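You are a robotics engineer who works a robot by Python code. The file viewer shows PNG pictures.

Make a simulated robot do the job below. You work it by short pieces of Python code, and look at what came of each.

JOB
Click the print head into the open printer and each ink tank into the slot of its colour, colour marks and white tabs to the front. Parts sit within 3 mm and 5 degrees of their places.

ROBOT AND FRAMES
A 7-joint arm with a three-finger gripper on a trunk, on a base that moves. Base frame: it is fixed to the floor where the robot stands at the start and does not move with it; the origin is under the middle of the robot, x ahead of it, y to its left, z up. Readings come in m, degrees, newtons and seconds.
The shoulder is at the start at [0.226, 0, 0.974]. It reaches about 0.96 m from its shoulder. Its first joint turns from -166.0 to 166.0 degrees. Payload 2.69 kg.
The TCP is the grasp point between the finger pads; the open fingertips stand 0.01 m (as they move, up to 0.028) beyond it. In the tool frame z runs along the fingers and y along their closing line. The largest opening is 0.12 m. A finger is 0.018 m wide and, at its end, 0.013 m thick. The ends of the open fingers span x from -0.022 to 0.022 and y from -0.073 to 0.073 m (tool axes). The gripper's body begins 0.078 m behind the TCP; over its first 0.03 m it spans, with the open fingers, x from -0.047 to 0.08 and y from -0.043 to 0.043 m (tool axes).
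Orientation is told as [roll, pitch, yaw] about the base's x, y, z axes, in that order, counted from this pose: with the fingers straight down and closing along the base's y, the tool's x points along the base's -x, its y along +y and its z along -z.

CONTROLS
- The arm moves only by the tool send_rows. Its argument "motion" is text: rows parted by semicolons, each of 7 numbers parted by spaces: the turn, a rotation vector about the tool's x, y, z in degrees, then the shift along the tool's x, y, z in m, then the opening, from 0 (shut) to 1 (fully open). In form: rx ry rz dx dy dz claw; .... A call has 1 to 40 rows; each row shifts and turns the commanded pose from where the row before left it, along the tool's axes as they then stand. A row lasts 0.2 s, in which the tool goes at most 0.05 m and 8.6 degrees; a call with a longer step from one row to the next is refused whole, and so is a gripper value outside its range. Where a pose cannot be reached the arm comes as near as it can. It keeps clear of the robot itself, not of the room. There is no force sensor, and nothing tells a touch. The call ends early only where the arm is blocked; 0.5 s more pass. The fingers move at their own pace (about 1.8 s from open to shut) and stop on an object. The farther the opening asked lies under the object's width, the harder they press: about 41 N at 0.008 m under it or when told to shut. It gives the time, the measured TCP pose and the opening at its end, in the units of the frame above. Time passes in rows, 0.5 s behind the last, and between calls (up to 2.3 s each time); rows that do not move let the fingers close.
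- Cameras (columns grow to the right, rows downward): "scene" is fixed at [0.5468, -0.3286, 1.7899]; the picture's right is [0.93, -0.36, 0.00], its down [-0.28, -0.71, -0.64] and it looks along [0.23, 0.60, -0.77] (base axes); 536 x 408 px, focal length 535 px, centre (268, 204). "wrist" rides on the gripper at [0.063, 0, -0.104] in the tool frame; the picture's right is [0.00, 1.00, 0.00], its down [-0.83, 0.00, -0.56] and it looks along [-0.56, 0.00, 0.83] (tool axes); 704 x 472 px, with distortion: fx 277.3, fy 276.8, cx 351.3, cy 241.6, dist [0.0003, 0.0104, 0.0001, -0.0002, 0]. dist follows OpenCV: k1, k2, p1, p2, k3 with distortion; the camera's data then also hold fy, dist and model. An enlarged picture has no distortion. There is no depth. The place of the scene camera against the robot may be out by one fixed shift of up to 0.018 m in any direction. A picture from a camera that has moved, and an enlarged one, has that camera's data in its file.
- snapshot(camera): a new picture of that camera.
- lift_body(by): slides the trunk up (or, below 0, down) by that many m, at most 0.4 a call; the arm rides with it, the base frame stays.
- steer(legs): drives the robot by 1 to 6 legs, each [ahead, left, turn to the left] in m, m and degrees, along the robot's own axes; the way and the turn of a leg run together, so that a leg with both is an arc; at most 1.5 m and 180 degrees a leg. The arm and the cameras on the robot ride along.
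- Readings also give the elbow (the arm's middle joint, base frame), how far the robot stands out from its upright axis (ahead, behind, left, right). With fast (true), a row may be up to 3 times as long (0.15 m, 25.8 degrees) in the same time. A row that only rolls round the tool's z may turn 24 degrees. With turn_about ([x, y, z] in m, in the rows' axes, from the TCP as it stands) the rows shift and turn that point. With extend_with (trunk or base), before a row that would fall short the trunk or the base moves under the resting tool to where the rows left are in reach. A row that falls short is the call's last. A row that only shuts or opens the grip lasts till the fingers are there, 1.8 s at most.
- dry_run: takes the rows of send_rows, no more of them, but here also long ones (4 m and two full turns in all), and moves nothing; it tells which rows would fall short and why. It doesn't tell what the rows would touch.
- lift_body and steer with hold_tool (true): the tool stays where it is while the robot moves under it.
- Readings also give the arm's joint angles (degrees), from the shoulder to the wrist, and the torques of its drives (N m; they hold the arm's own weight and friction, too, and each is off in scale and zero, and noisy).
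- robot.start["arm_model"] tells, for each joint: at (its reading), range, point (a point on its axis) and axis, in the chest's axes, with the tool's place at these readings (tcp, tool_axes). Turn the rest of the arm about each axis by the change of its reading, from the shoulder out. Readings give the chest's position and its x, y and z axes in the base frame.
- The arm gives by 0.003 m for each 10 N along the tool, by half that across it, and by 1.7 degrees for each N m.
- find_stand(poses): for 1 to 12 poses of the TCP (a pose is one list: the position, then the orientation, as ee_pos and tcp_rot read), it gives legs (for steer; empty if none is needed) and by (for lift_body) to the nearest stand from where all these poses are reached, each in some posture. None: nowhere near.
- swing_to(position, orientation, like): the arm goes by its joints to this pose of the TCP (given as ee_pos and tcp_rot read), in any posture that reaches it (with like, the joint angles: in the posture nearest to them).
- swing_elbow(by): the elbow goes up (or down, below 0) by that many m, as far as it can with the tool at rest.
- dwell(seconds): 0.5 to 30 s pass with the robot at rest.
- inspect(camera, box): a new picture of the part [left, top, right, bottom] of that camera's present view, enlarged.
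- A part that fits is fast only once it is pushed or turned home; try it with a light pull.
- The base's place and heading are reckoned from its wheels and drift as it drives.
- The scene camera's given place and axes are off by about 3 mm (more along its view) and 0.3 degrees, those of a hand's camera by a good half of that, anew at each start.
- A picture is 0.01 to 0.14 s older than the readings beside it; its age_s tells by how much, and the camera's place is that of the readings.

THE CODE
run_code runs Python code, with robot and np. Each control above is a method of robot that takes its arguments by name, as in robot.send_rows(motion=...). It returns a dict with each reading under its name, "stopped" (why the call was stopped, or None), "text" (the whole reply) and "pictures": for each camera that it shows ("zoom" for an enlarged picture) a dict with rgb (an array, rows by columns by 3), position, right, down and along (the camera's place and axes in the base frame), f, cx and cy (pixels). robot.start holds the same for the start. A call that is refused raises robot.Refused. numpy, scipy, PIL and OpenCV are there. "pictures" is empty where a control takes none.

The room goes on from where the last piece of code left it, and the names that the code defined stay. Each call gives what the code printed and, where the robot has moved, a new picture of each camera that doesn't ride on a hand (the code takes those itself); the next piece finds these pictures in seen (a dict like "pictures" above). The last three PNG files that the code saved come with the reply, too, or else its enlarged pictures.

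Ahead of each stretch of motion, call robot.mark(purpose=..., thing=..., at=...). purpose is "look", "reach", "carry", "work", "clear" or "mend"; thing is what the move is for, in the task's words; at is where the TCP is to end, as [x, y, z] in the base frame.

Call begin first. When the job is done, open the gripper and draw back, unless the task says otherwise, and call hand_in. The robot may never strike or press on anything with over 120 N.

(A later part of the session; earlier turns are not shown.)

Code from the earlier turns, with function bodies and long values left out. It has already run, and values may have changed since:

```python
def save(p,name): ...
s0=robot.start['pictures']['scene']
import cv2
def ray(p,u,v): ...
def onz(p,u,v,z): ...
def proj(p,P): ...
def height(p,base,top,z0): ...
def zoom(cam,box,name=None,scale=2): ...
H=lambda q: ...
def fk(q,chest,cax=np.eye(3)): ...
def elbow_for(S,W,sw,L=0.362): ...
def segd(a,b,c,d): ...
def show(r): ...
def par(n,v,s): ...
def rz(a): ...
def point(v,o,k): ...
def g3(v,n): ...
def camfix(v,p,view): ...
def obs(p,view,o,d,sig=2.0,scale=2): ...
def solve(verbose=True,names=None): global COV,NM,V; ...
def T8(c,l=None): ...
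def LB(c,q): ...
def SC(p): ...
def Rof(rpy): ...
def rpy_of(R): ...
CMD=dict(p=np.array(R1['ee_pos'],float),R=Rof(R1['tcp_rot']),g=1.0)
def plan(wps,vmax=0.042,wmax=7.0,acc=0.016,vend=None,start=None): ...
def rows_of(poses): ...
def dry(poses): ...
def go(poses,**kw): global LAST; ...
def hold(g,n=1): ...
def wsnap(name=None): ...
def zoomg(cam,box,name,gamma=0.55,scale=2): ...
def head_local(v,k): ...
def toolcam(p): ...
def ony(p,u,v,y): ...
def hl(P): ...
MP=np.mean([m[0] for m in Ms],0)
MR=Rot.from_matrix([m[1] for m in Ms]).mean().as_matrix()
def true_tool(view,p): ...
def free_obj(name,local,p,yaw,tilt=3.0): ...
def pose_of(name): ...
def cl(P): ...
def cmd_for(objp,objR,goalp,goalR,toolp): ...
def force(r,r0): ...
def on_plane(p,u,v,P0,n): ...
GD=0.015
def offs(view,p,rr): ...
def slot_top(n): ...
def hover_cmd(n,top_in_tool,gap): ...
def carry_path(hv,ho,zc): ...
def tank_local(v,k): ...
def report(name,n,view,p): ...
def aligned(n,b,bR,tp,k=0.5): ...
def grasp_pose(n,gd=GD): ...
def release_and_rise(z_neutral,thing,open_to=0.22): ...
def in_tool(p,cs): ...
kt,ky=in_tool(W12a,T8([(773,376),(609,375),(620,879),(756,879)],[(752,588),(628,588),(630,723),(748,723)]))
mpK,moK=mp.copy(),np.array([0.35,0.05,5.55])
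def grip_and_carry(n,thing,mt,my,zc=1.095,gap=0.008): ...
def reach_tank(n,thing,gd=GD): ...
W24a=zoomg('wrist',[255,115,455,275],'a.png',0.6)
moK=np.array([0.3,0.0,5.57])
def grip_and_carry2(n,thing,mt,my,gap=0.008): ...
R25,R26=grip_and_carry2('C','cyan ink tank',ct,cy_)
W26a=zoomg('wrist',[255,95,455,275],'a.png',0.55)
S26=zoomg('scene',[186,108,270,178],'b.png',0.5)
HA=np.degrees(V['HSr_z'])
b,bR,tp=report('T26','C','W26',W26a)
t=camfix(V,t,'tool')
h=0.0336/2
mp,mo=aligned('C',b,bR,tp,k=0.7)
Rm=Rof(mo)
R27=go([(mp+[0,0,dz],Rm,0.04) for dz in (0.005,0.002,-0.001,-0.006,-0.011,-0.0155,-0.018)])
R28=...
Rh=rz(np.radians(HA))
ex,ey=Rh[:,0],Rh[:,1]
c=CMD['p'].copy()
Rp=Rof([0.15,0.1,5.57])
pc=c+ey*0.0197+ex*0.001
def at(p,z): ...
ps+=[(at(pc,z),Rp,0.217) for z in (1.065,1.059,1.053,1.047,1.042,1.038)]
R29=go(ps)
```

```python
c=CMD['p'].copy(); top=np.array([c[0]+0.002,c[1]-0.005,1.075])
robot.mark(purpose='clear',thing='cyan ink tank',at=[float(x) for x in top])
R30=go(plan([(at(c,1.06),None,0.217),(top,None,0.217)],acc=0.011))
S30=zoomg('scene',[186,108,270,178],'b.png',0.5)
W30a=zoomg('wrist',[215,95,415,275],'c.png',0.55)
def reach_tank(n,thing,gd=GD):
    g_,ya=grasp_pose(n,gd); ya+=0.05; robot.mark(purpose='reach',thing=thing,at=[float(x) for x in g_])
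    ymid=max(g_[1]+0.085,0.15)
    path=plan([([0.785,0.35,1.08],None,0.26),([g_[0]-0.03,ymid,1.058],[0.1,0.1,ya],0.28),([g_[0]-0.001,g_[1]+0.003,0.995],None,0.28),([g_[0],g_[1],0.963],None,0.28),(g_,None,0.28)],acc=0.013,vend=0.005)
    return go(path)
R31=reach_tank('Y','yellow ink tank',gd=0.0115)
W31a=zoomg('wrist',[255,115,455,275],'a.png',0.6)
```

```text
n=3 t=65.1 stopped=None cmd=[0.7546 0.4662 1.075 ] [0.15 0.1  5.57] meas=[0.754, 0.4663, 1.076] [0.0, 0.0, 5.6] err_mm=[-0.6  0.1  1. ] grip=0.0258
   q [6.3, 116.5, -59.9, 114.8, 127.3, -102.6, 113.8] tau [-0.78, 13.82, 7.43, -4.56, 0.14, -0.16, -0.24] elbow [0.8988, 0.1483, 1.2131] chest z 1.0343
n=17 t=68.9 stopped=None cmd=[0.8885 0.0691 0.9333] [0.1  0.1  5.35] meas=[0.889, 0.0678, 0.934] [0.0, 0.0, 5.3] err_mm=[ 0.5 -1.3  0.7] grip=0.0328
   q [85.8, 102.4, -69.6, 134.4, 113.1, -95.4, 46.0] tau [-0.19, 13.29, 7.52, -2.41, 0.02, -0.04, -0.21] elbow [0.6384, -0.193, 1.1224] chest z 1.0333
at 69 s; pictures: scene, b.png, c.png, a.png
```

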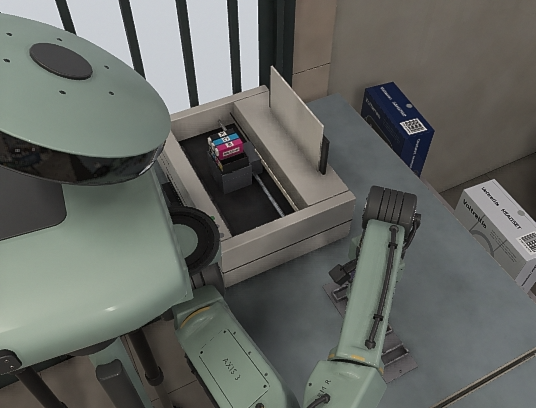

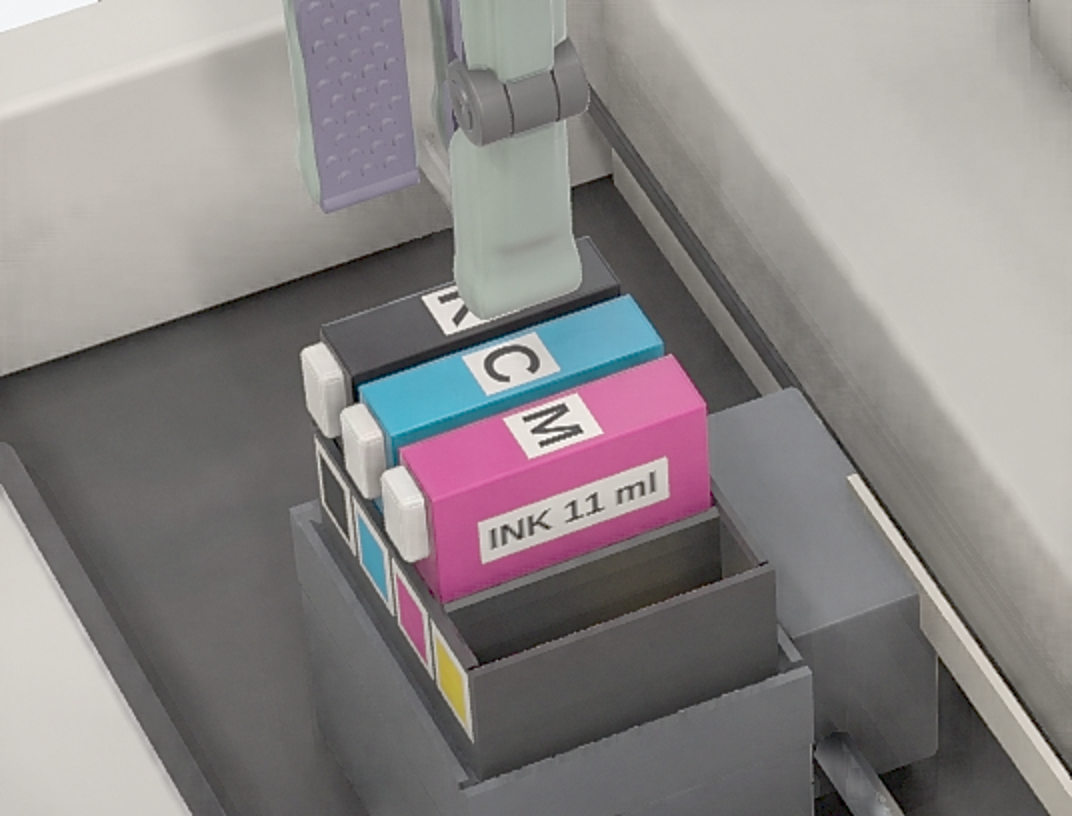

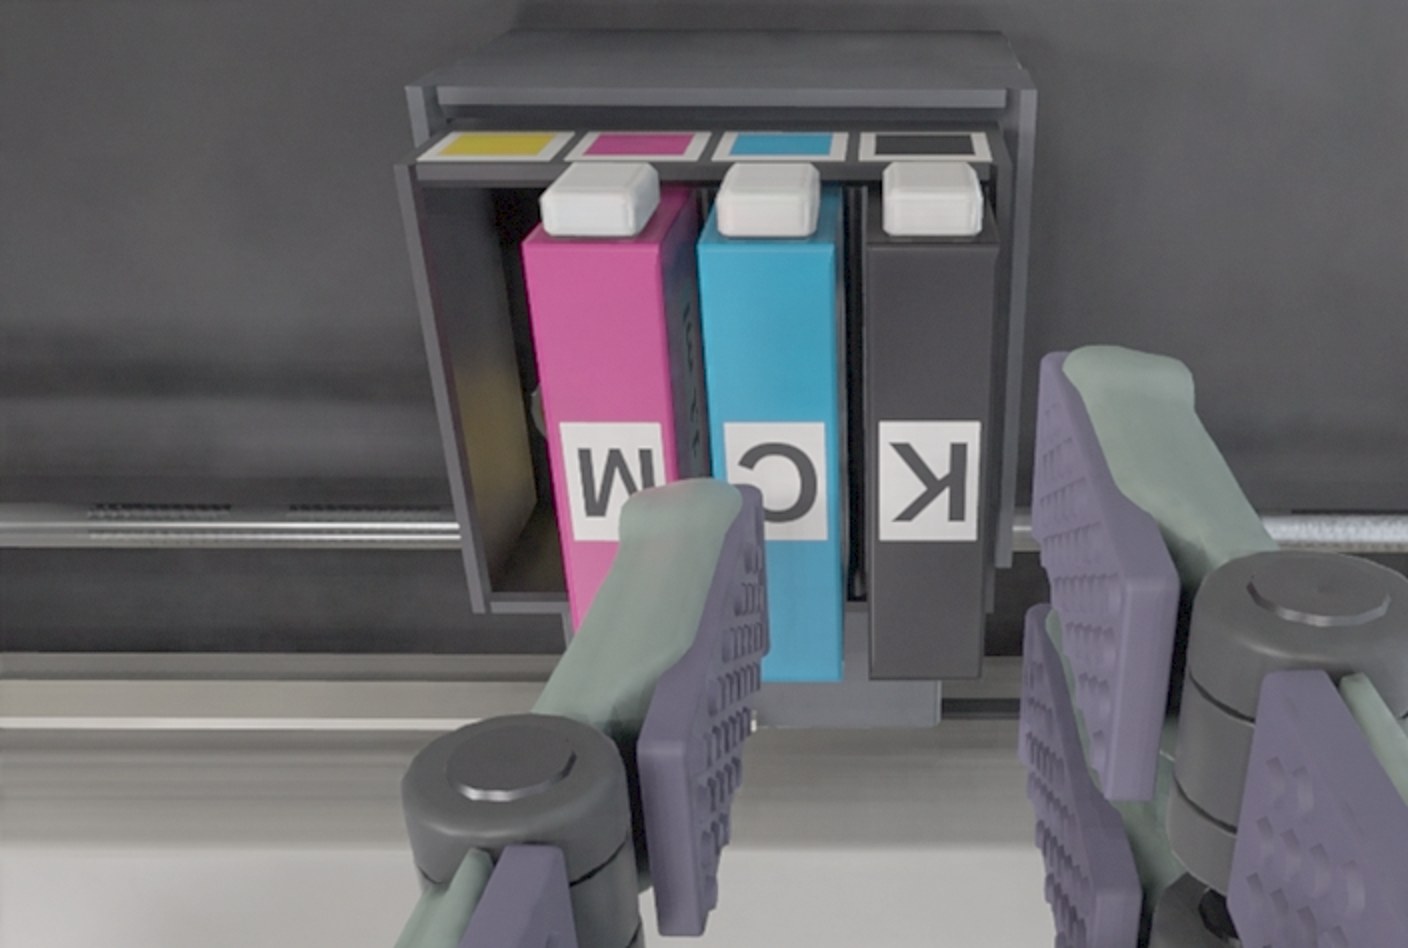

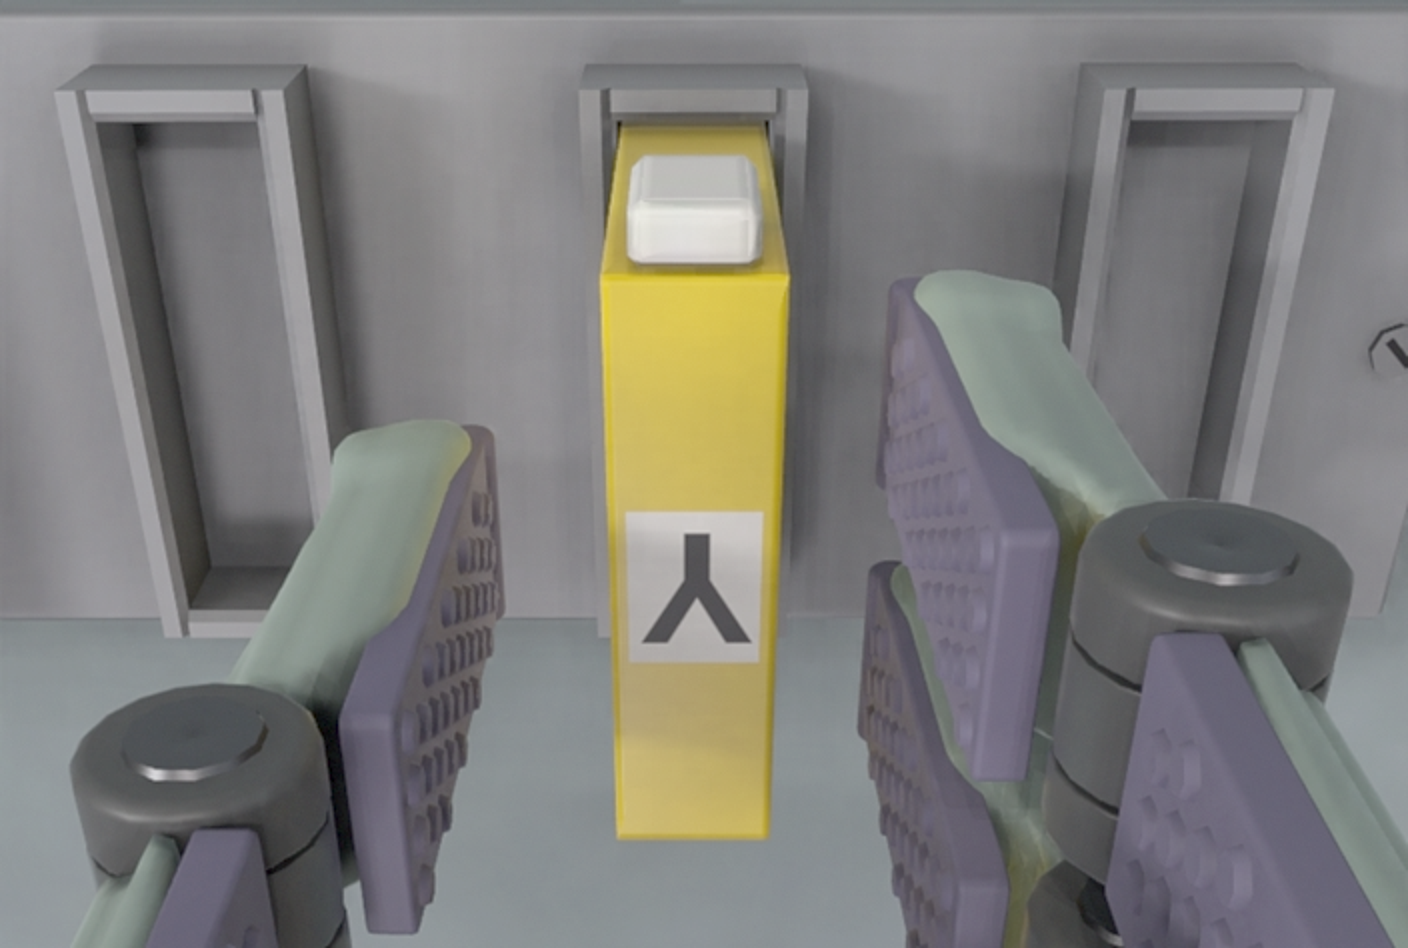

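```python
yt,yy=in_tool(W31a,T8([(789,275),(602,275),(617,840),(771,839)],[(763,512),(625,512),(629,662),(759,662)])); print('Y',yt*1000,yy)
def grip_and_carry3(n,thing,mt,my,gap=0.008):
    d=CMD['R']@np.array([0,mt[1]-0.00055,0]); R=Rof(rpy_of(CMD['R'])+[0,0,(my-ky)]); p=CMD['p']+d
    robot.mark(purpose='reach',thing=thing,at=[float(x) for x in p])
    r=go([(p,R,0.04)] if False else hold(0.04))
    if not 0.010<r['gripper_width']<0.016: return r,None
    dt=np.array([mt[0]-kt[0],0,mt[2]-kt[2]])
    hv=mpK+[-0.0002,0,0.0005]+slot_top(n)-slot_top('K')-Rof(moK)@dt+[0,0,gap]
    robot.mark(purpose='carry',thing=thing,at=[float(x) for x in hv])
    p0=CMD['p']; zc=hv[2]+0.024
    ymid=max(p0[1]+0.06,0.15)
    pp=plan([(p0+[0,0,0.03],None,None),(p0+[-0.002,0.006,0.085],None,None),([p0[0]-0.03,ymid,1.078],None,None),([0.795,0.31,zc],moK,None),([hv[0]+0.002,hv[1]-0.016,zc-0.002],None,None),([hv[0],hv[1]-0.001,hv[2]+0.008],None,None),(hv,None,None)],acc=0.012,vend=0.004)
    return r,go(pp)
R32,R33=grip_and_carry3('Y','yellow ink tank',yt,yy)
W33a=zoomg('wrist',[255,95,455,275],'a.png',0.55)
S33=zoomg('scene',[186,118,270,188],'b.png',0.5)
```

```text
Y [ 0.3448  1.0575 15.4053] 0.26982594154604783
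n=1 t=69.8 stopped=None cmd=[0.8885 0.0691 0.9333] [0.1  0.1  5.35] meas=[0.889, 0.0678, 0.9339] [0.0, 0.0, 5.3] err_mm=[ 0.5 -1.3  0.6] grip=0.014
   q [85.8, 102.4, -69.6, 134.4, 113.1, -95.4, 46.0] tau [-0.41, 13.77, 7.69, -2.66, 0.09, -0.08, -0.2] elbow [0.6402, -0.1894, 1.1213] chest z 1.0333
n=17 t=73.5 stopped=None cmd=[0.7599 0.4174 1.0776] [0.3  0.   5.57] meas=[0.7574, 0.4162, 1.0793] [0.4, -0.2, 5.6] err_mm=[-2.5 -1.2  1.7] grip=0.014
   q [15.6, 116.2, -54.8, 120.7, 131.0, -102.4, 111.9] tau [0.0, 12.01, 7.18, -4.73, 0.07, -0.01, -0.27] elbow [0.8941, 0.0948, 1.2131] chest z 1.0337
at 74 s; pictures: scene, a.png, b.png
```

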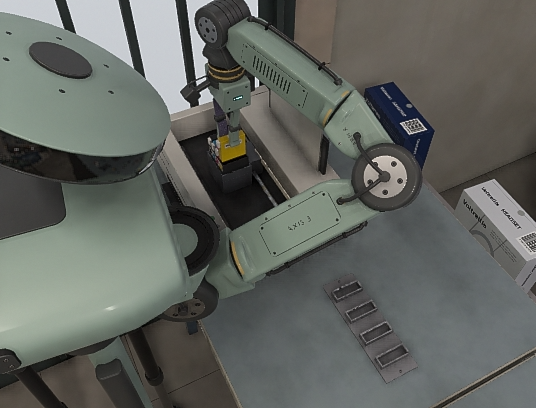

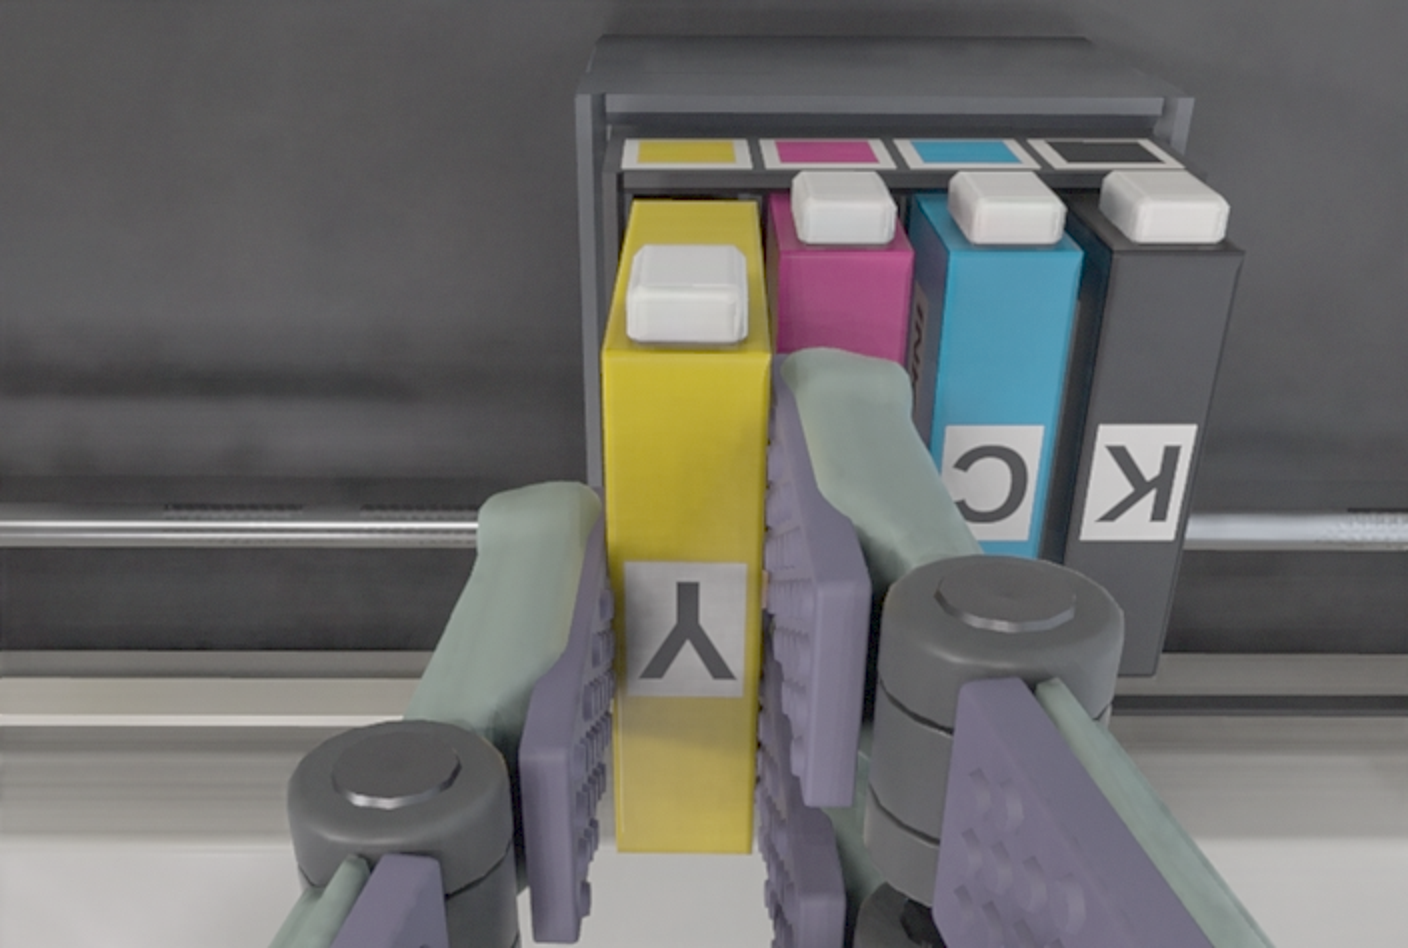

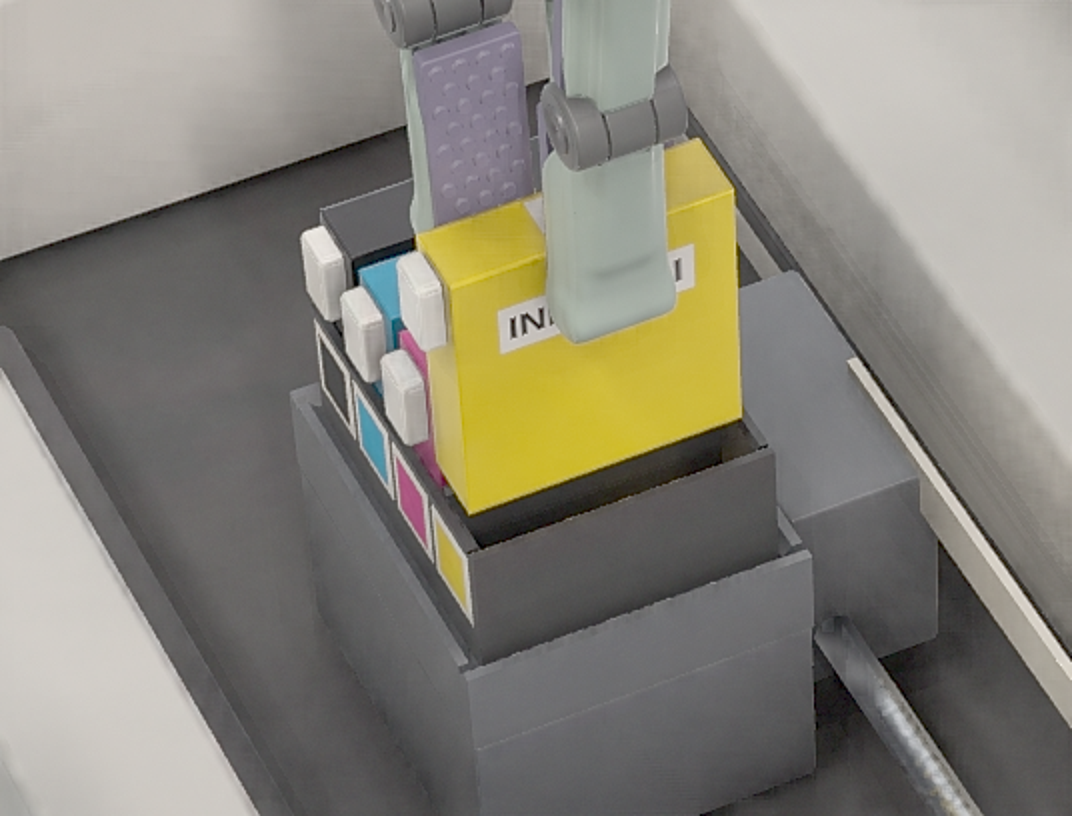

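```python
free_obj('T33',lambda v,k:tank_local(v,k),[0.759,0.417,1.062],5.6)
obs(W33a,'W33','T33',{**T8([(770,351),(604,350),(617,853),(753,854)],[(747,564),(624,563),(627,697),(743,697)]),'bFL':(757,202),'bFR':(634,201)},sig=2)
obs(W33a,'W33','HS',{**LB('K',[(1185,169),(1054,169),(1027,139),(1149,139)]),**LB('C',[(1041,169),(910,169),(893,139),(1015,139)]),**LB('M',[(897,169),(766,169),(760,139),(881,139)]),**LB('Y',[(753,169),(621,169),(625,139),(748,139)]),'tFR':(601,173)},sig=2)
obs(W33a,'W33','c',dict(FR=(575,95),FL=(1194,98)),sig=2)
obs(S33,'s','T33',{'FL':(414,235),'FR':(449,286),'BR':(734,190),'BL':(697,139),'bFR':(470,515),'bBR':(742,418),'bFL':(436,464)},sig=2)
solve(names=['T33','W33'])
HA=np.degrees(V['HSr_z'])
b,bR,tp=report('T33','Y','W33',W33a)
```

```text
s c {'FR': (np.float64(0.8), np.float64(2.2))}
s HS {'tFL': (np.float64(-2.1), np.float64(-3.2))}
rms 0.46
T33_x=757.7±0.7  T33_y=417.4±0.8  T33_z=1062.2±1.5  T33r_x=1.21°±0.21  T33r_y=-0.19°±0.18  T33r_z=5.59°±0.20  W33_x=-0.4±0.3  W33r_x=-0.05°±0.09  W33_y=-0.5±0.4  W33r_y=0.02°±0.08  W33_z=-0.7±0.4  W33r_z=-0.04°±0.08
bottom - slot mouth (head axes, mm) [-1.0856  0.9263  7.1838]  rpy [ 1.2071 -0.1943 -0.0944]
top in tool [ 0.2317  0.0686 15.3069] tool rpy [ 0.2686 -0.2004  5.6563] off [-2.0609 -0.1028 -0.1391]
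at 74 s; pictures: none, as the robot has not moved
```

```python
mp,mo=aligned('Y',b,bR,tp,k=0.8); Rm=Rof(mo); print(mp,mo)
robot.mark(purpose='work',thing='yellow ink tank',at=[float(mp[0]),float(mp[1]),float(mp[2]-0.0165)])
R34=go([(mp+[0,0,dz],Rm,0.04) for dz in (0.005,0.002,-0.001,-0.006,-0.011,-0.0145,-0.0165)]); print(force(R34,R33))
S34=zoomg('scene',[186,118,270,188],'a.png',0.5)
if R34['ee_pos'][2]-CMD['p'][2]<0.005:
    c=CMD['p'].copy(); pc=c-ey*0.0203-ex*0.0003
    robot.mark(purpose='work',thing='yellow ink tank',at=[float(pc[0]),float(pc[1]),1.052])
    ps=hold(0.217)+[(at(c,1.062),CMD['R'],0.217),(at(c,1.070),Rp,0.217),(at(c-ey*0.005,1.074),Rp,0.217),(at(c-ey*0.014,1.074),Rp,0.217),(at(pc,1.072),Rp,0.217)]
    ps+=[(at(pc,z),Rp,0.217) for z in (1.067,1.061,1.054,1.048,1.043,1.0385)]
    R35=go(ps); print(force(R35,R33))
    S35=zoomg('scene',[186,118,270,188],'b.png',0.5)
    W35a=zoomg('wrist',[290,95,490,275],'c.png',0.55)
```

```text
[0.7611 0.4178 1.0705] [-0.6662  0.155   5.6606]
n=7 t=75.2 stopped=None cmd=[0.7611 0.4178 1.054 ] [-0.67  0.16  5.66] meas=[0.7594, 0.4165, 1.0575] [-0.8, 0.3, 5.6] err_mm=[-1.7 -1.3  3.5] grip=0.014
   q [15.2, 115.0, -57.6, 122.3, 129.6, -101.1, 112.0] tau [-0.66, 12.29, 6.31, -4.82, -0.51, 0.24, -0.22] elbow [0.8955, 0.0963, 1.2019] chest z 1.0338
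[ 0.6  3.  -2.7]
n=12 t=78.2 stopped=None cmd=[0.7629 0.3975 1.0385] [0.15 0.1  5.57] meas=[0.7614, 0.3993, 1.0534] [1.9, -0.1, 5.5] err_mm=[-1.5  1.8 14.9] grip=0.0269
   q [19.4, 112.1, -54.6, 126.3, 128.7, -100.5, 112.0] tau [0.2, 9.62, -2.48, 4.29, 0.94, -1.69, -0.26] elbow [0.8991, 0.0729, 1.1876] chest z 1.0358
[ -1.7  -5.8 -35. ]
at 78 s; pictures: scene, a.png, b.png, c.png
```

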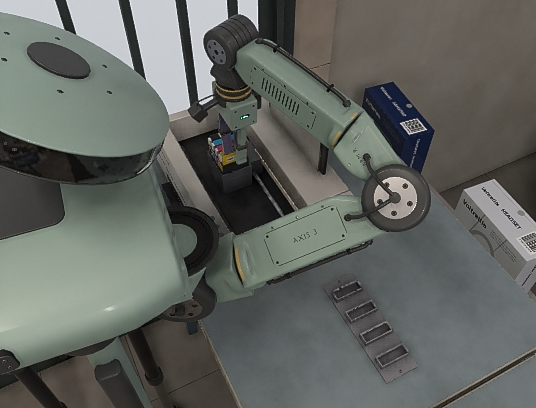

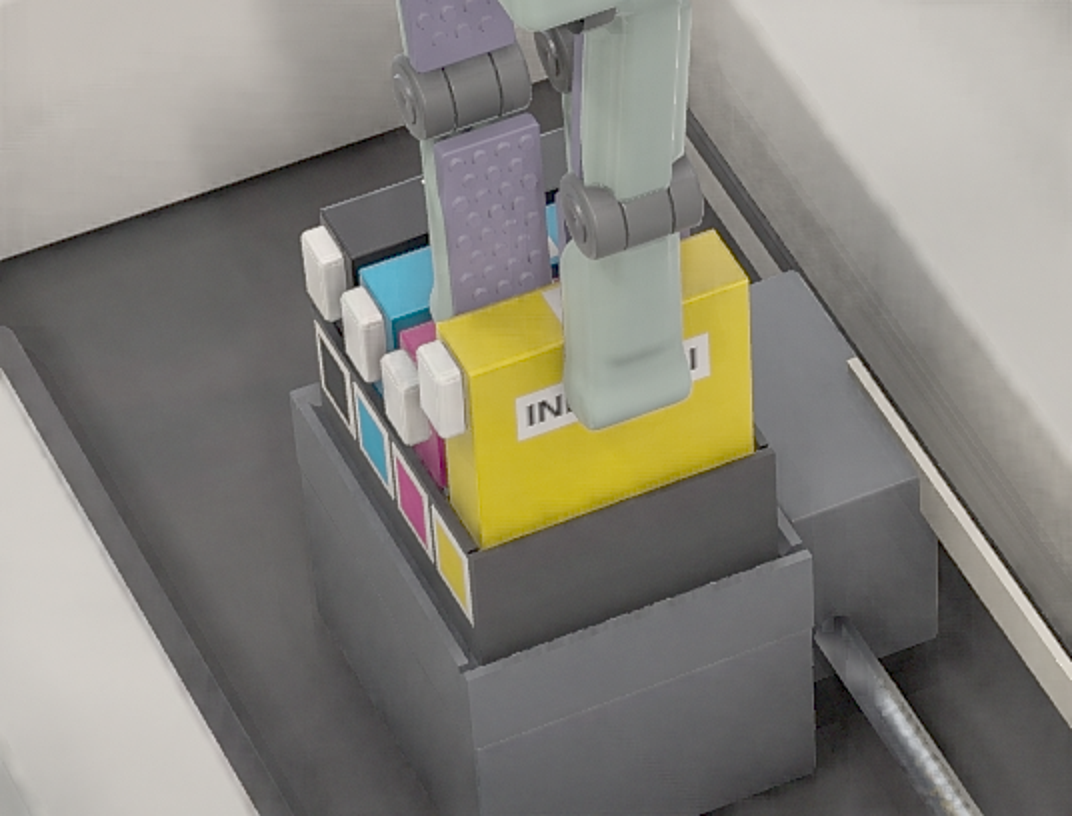

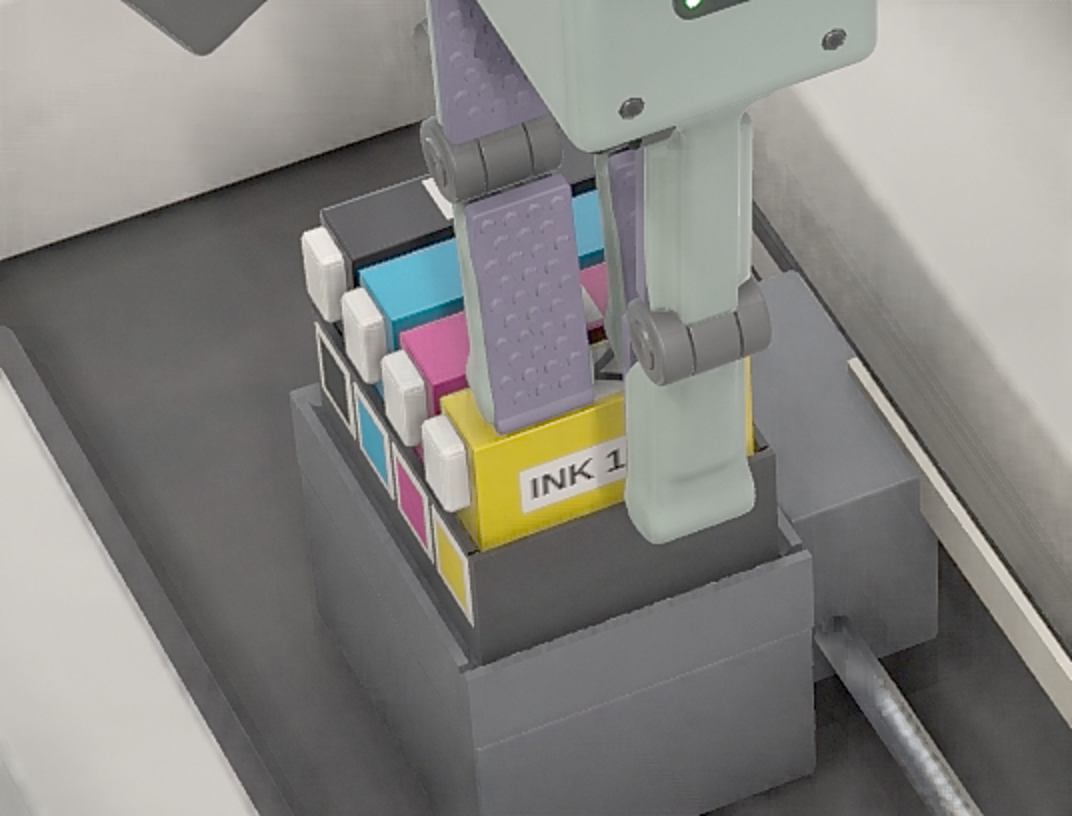

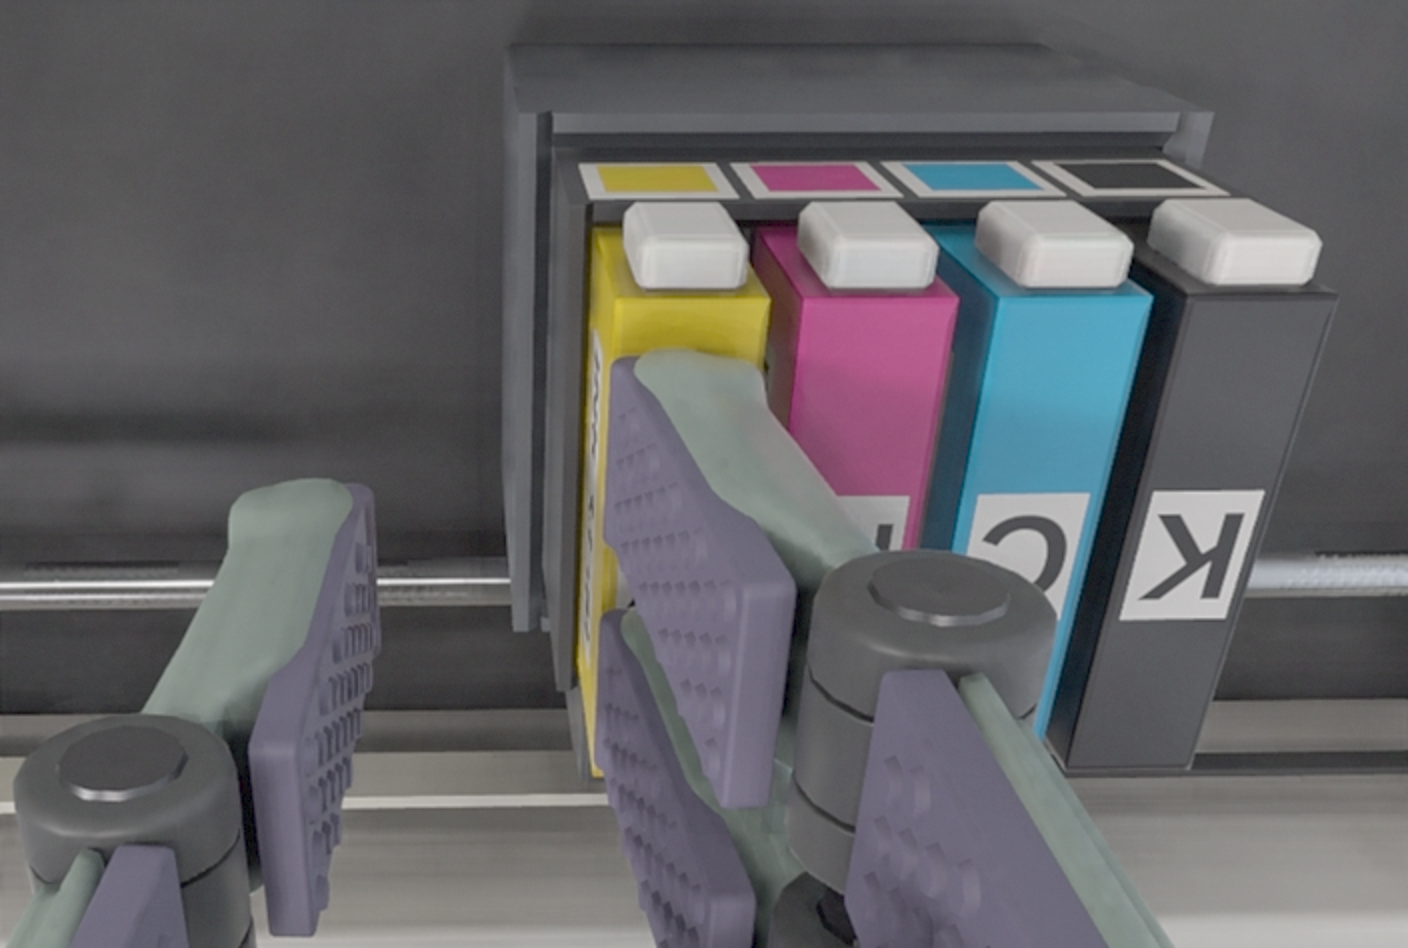

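```python
c=CMD['p'].copy(); end=np.array([0.79,0.29,1.125])
pp=plan([(at(c,1.07),None,0.25),([0.768,0.38,1.105],None,0.55),(end,None,1.0)],acc=0.012,vmax=0.03)
m,_=rows_of(pp); d=robot.dry_run(motion=m)['text']; print(d)
if 'every row' in d:
    robot.mark(purpose='clear',thing='yellow ink tank',at=[float(x) for x in end])
    R36=go(pp)
    S36=zoomg('scene',[192,124,272,190],'a.png',0.55)
    W36=wsnap('b.png')
    u=proj(W36,[[0.756,0.443,1.005]])[0]; print(u)
    W36a=zoomg('wrist',[max(0,int(u[0]-95)),max(0,int(u[1]-60)),min(704,int(u[0]+95)),int(u[1]+70)],'c.png',0.55)
```

```text
every row is in reach
n=8 t=80.2 stopped=None cmd=[0.79  0.29  1.125] [0.15 0.1  5.57] meas=[0.79, 0.2904, 1.1251] [0.2, -0.2, 5.6] err_mm=[-0.   0.4  0.1] grip=0.1199
   q [35.3, 110.3, -39.4, 122.5, 138.8, -115.1, 102.1] tau [-0.9, 13.1, 5.22, -5.22, 0.18, -0.12, -0.16] elbow [0.8619, -0.018, 1.183] chest z 1.033
[556.356  128.1893]
at 80 s; pictures: scene, a.png, b.png, c.png
```

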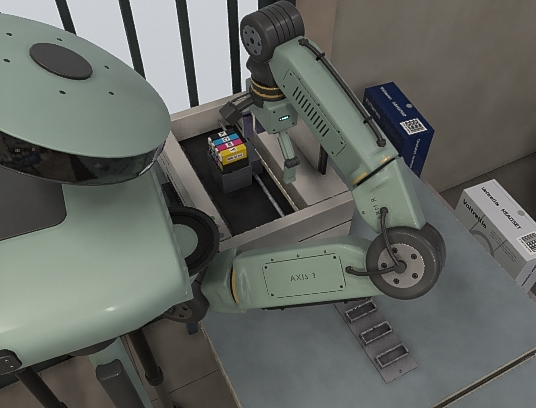

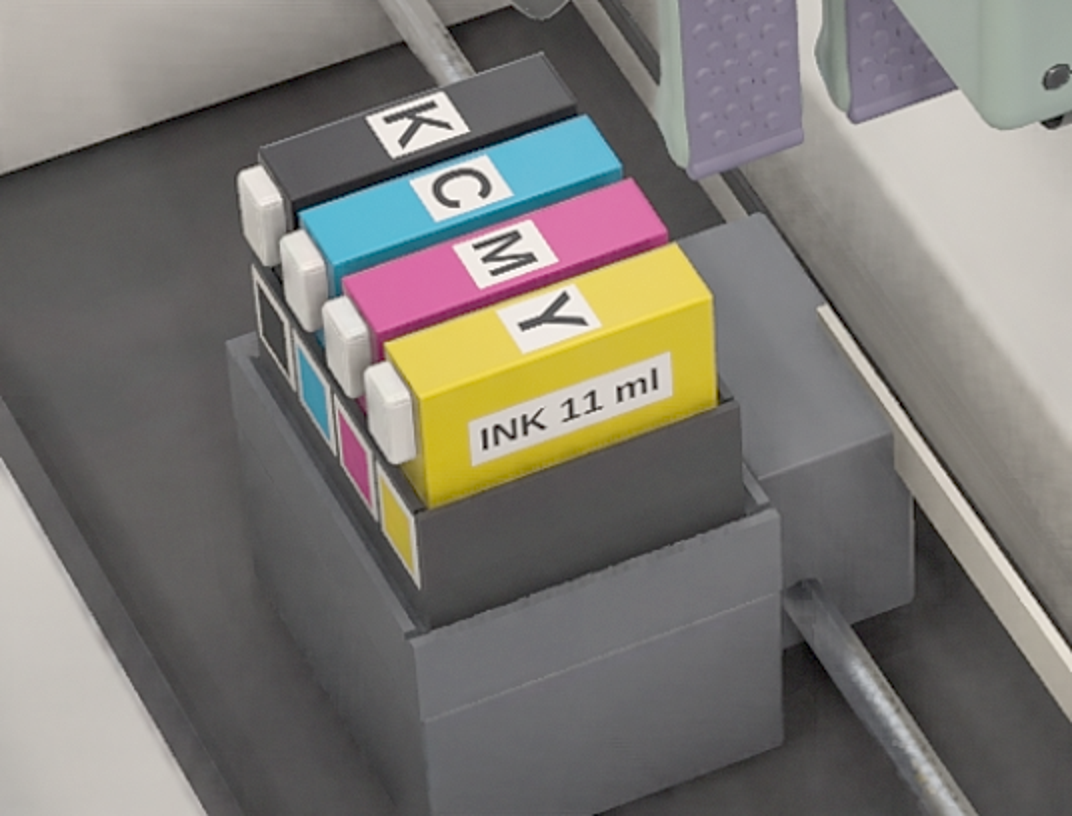

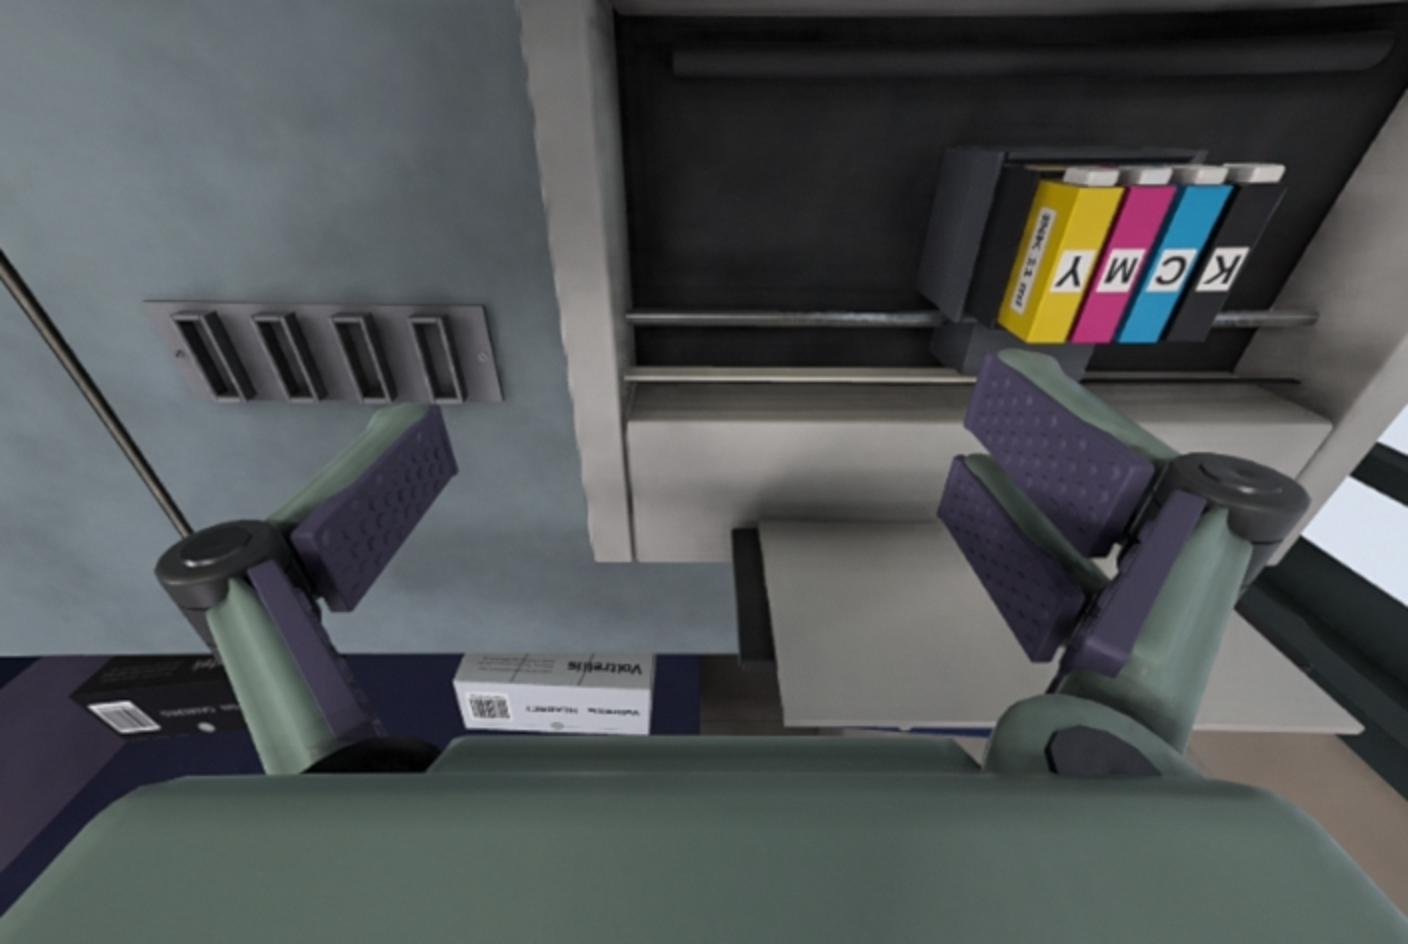

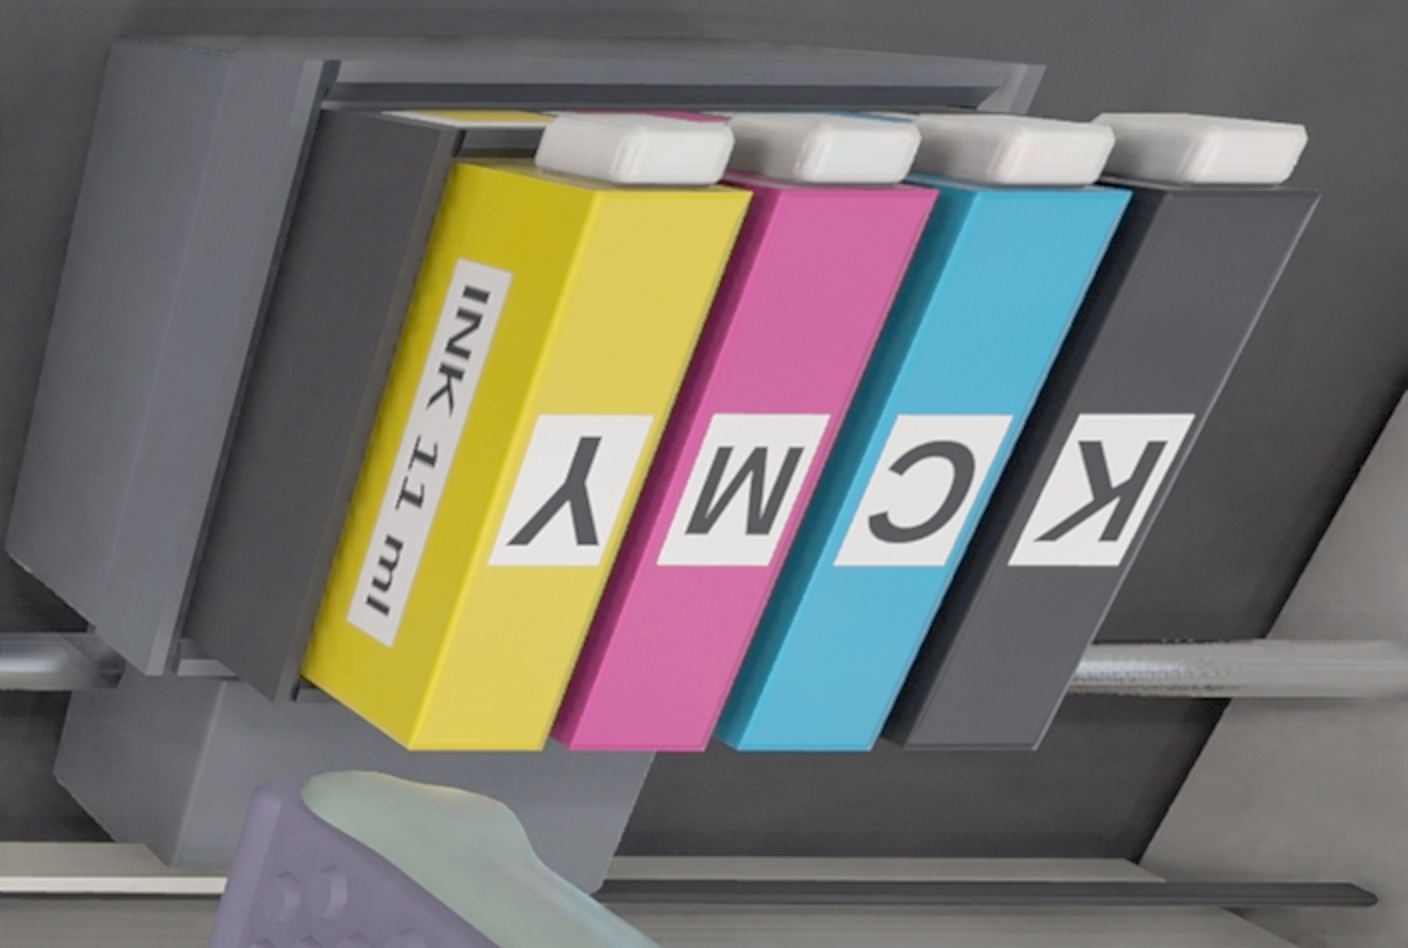

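```python
LS=dict(K=[(365,119),(394,158),(470,131),(441,91)],C=[(409,182),(439,222),(514,194),(485,155)],M=[(452,247),(482,288),(558,260),(529,219)],Y=[(497,311),(526,352),(603,325),(572,284)])
LW=dict(K=[(1195,414),(1081,414),(1008,566),(1117,566)],C=[(1013,415),(899,415),(834,566),(943,566)],M=[(830,414),(716,414),(657,565),(767,566)],Y=[(653,415),(539,415),(488,566),(598,566)])
for n in 'KCMY':
    free_obj('F'+n,lambda v,k:tank_local(v,k),slot_top(n)+[0,0,0.024],5.6,tilt=1.0)
    ks=['lFL','lFR','lBR','lBL']
    obs(S36,'s','F'+n,dict(zip(ks,LS[n]))); obs(W36a,'W36','F'+n,dict(zip(ks,LW[n])))
obs(W36a,'W36','c',dict(FR=(305,60),FL=(1046,66)),sig=3); obs(W36a,'W36','HS',dict(tFR=(446,129),tBR=(277,700)),sig=3)
solve(verbose=False)
for n in 'KCMY':
    print(n,'foot vs slot mouth (mm)',(rz(V['HSr_z']).T@(g3(V,'F'+n+'_')-[0,0,V['tH']]-slot_top(n))*1000).round(1),'yaw',np.degrees(V['F'+n+'r_z']-V['HSr_z']).round(1))
print('head vs pocket (mm)',((g3(V,'HS_')-[V['cx'],V['cy'],V['cz']])*1000).round(1),np.degrees(V['HSr_z']-V['ca']).round(1))
sn=robot.snapshot(camera='scene')['pictures']['scene']
a=cv2.cvtColor(s0['rgb'],cv2.COLOR_RGB2GRAY).astype(np.float32);b_=cv2.cvtColor(sn['rgb'],cv2.COLOR_RGB2GRAY).astype(np.float32)
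for nm,(x0,y0,x1,y1) in dict(printer=(172,105,208,200),carriage=(215,172,260,200),rack=(375,362,420,386)).items():
    print(nm,'shift px',np.round(cv2.phaseCorrelate(a[y0:y1,x0:x1].copy(),b_[y0:y1,x0:x1].copy())[0],2))
```

```text
K foot vs slot mouth (mm) [  0.1   0.  -30.3] yaw 0.2
C foot vs slot mouth (mm) [  0.2  -0.1 -30.4] yaw 0.3
M foot vs slot mouth (mm) [  0.2  -0.6 -30.2] yaw 0.1
Y foot vs slot mouth (mm) [  0.4   0.1 -30.8] yaw 0.4
head vs pocket (mm) [ -0.2  -0.  -16.6] 0.2
printer shift px [-0.03 -0.05]
carriage shift px [0.51 0.41]
rack shift px [0.74 0.11]
at 80 s; pictures: none, as the robot has not moved
```

Request:
hand_in()

```text
Handed in.
```

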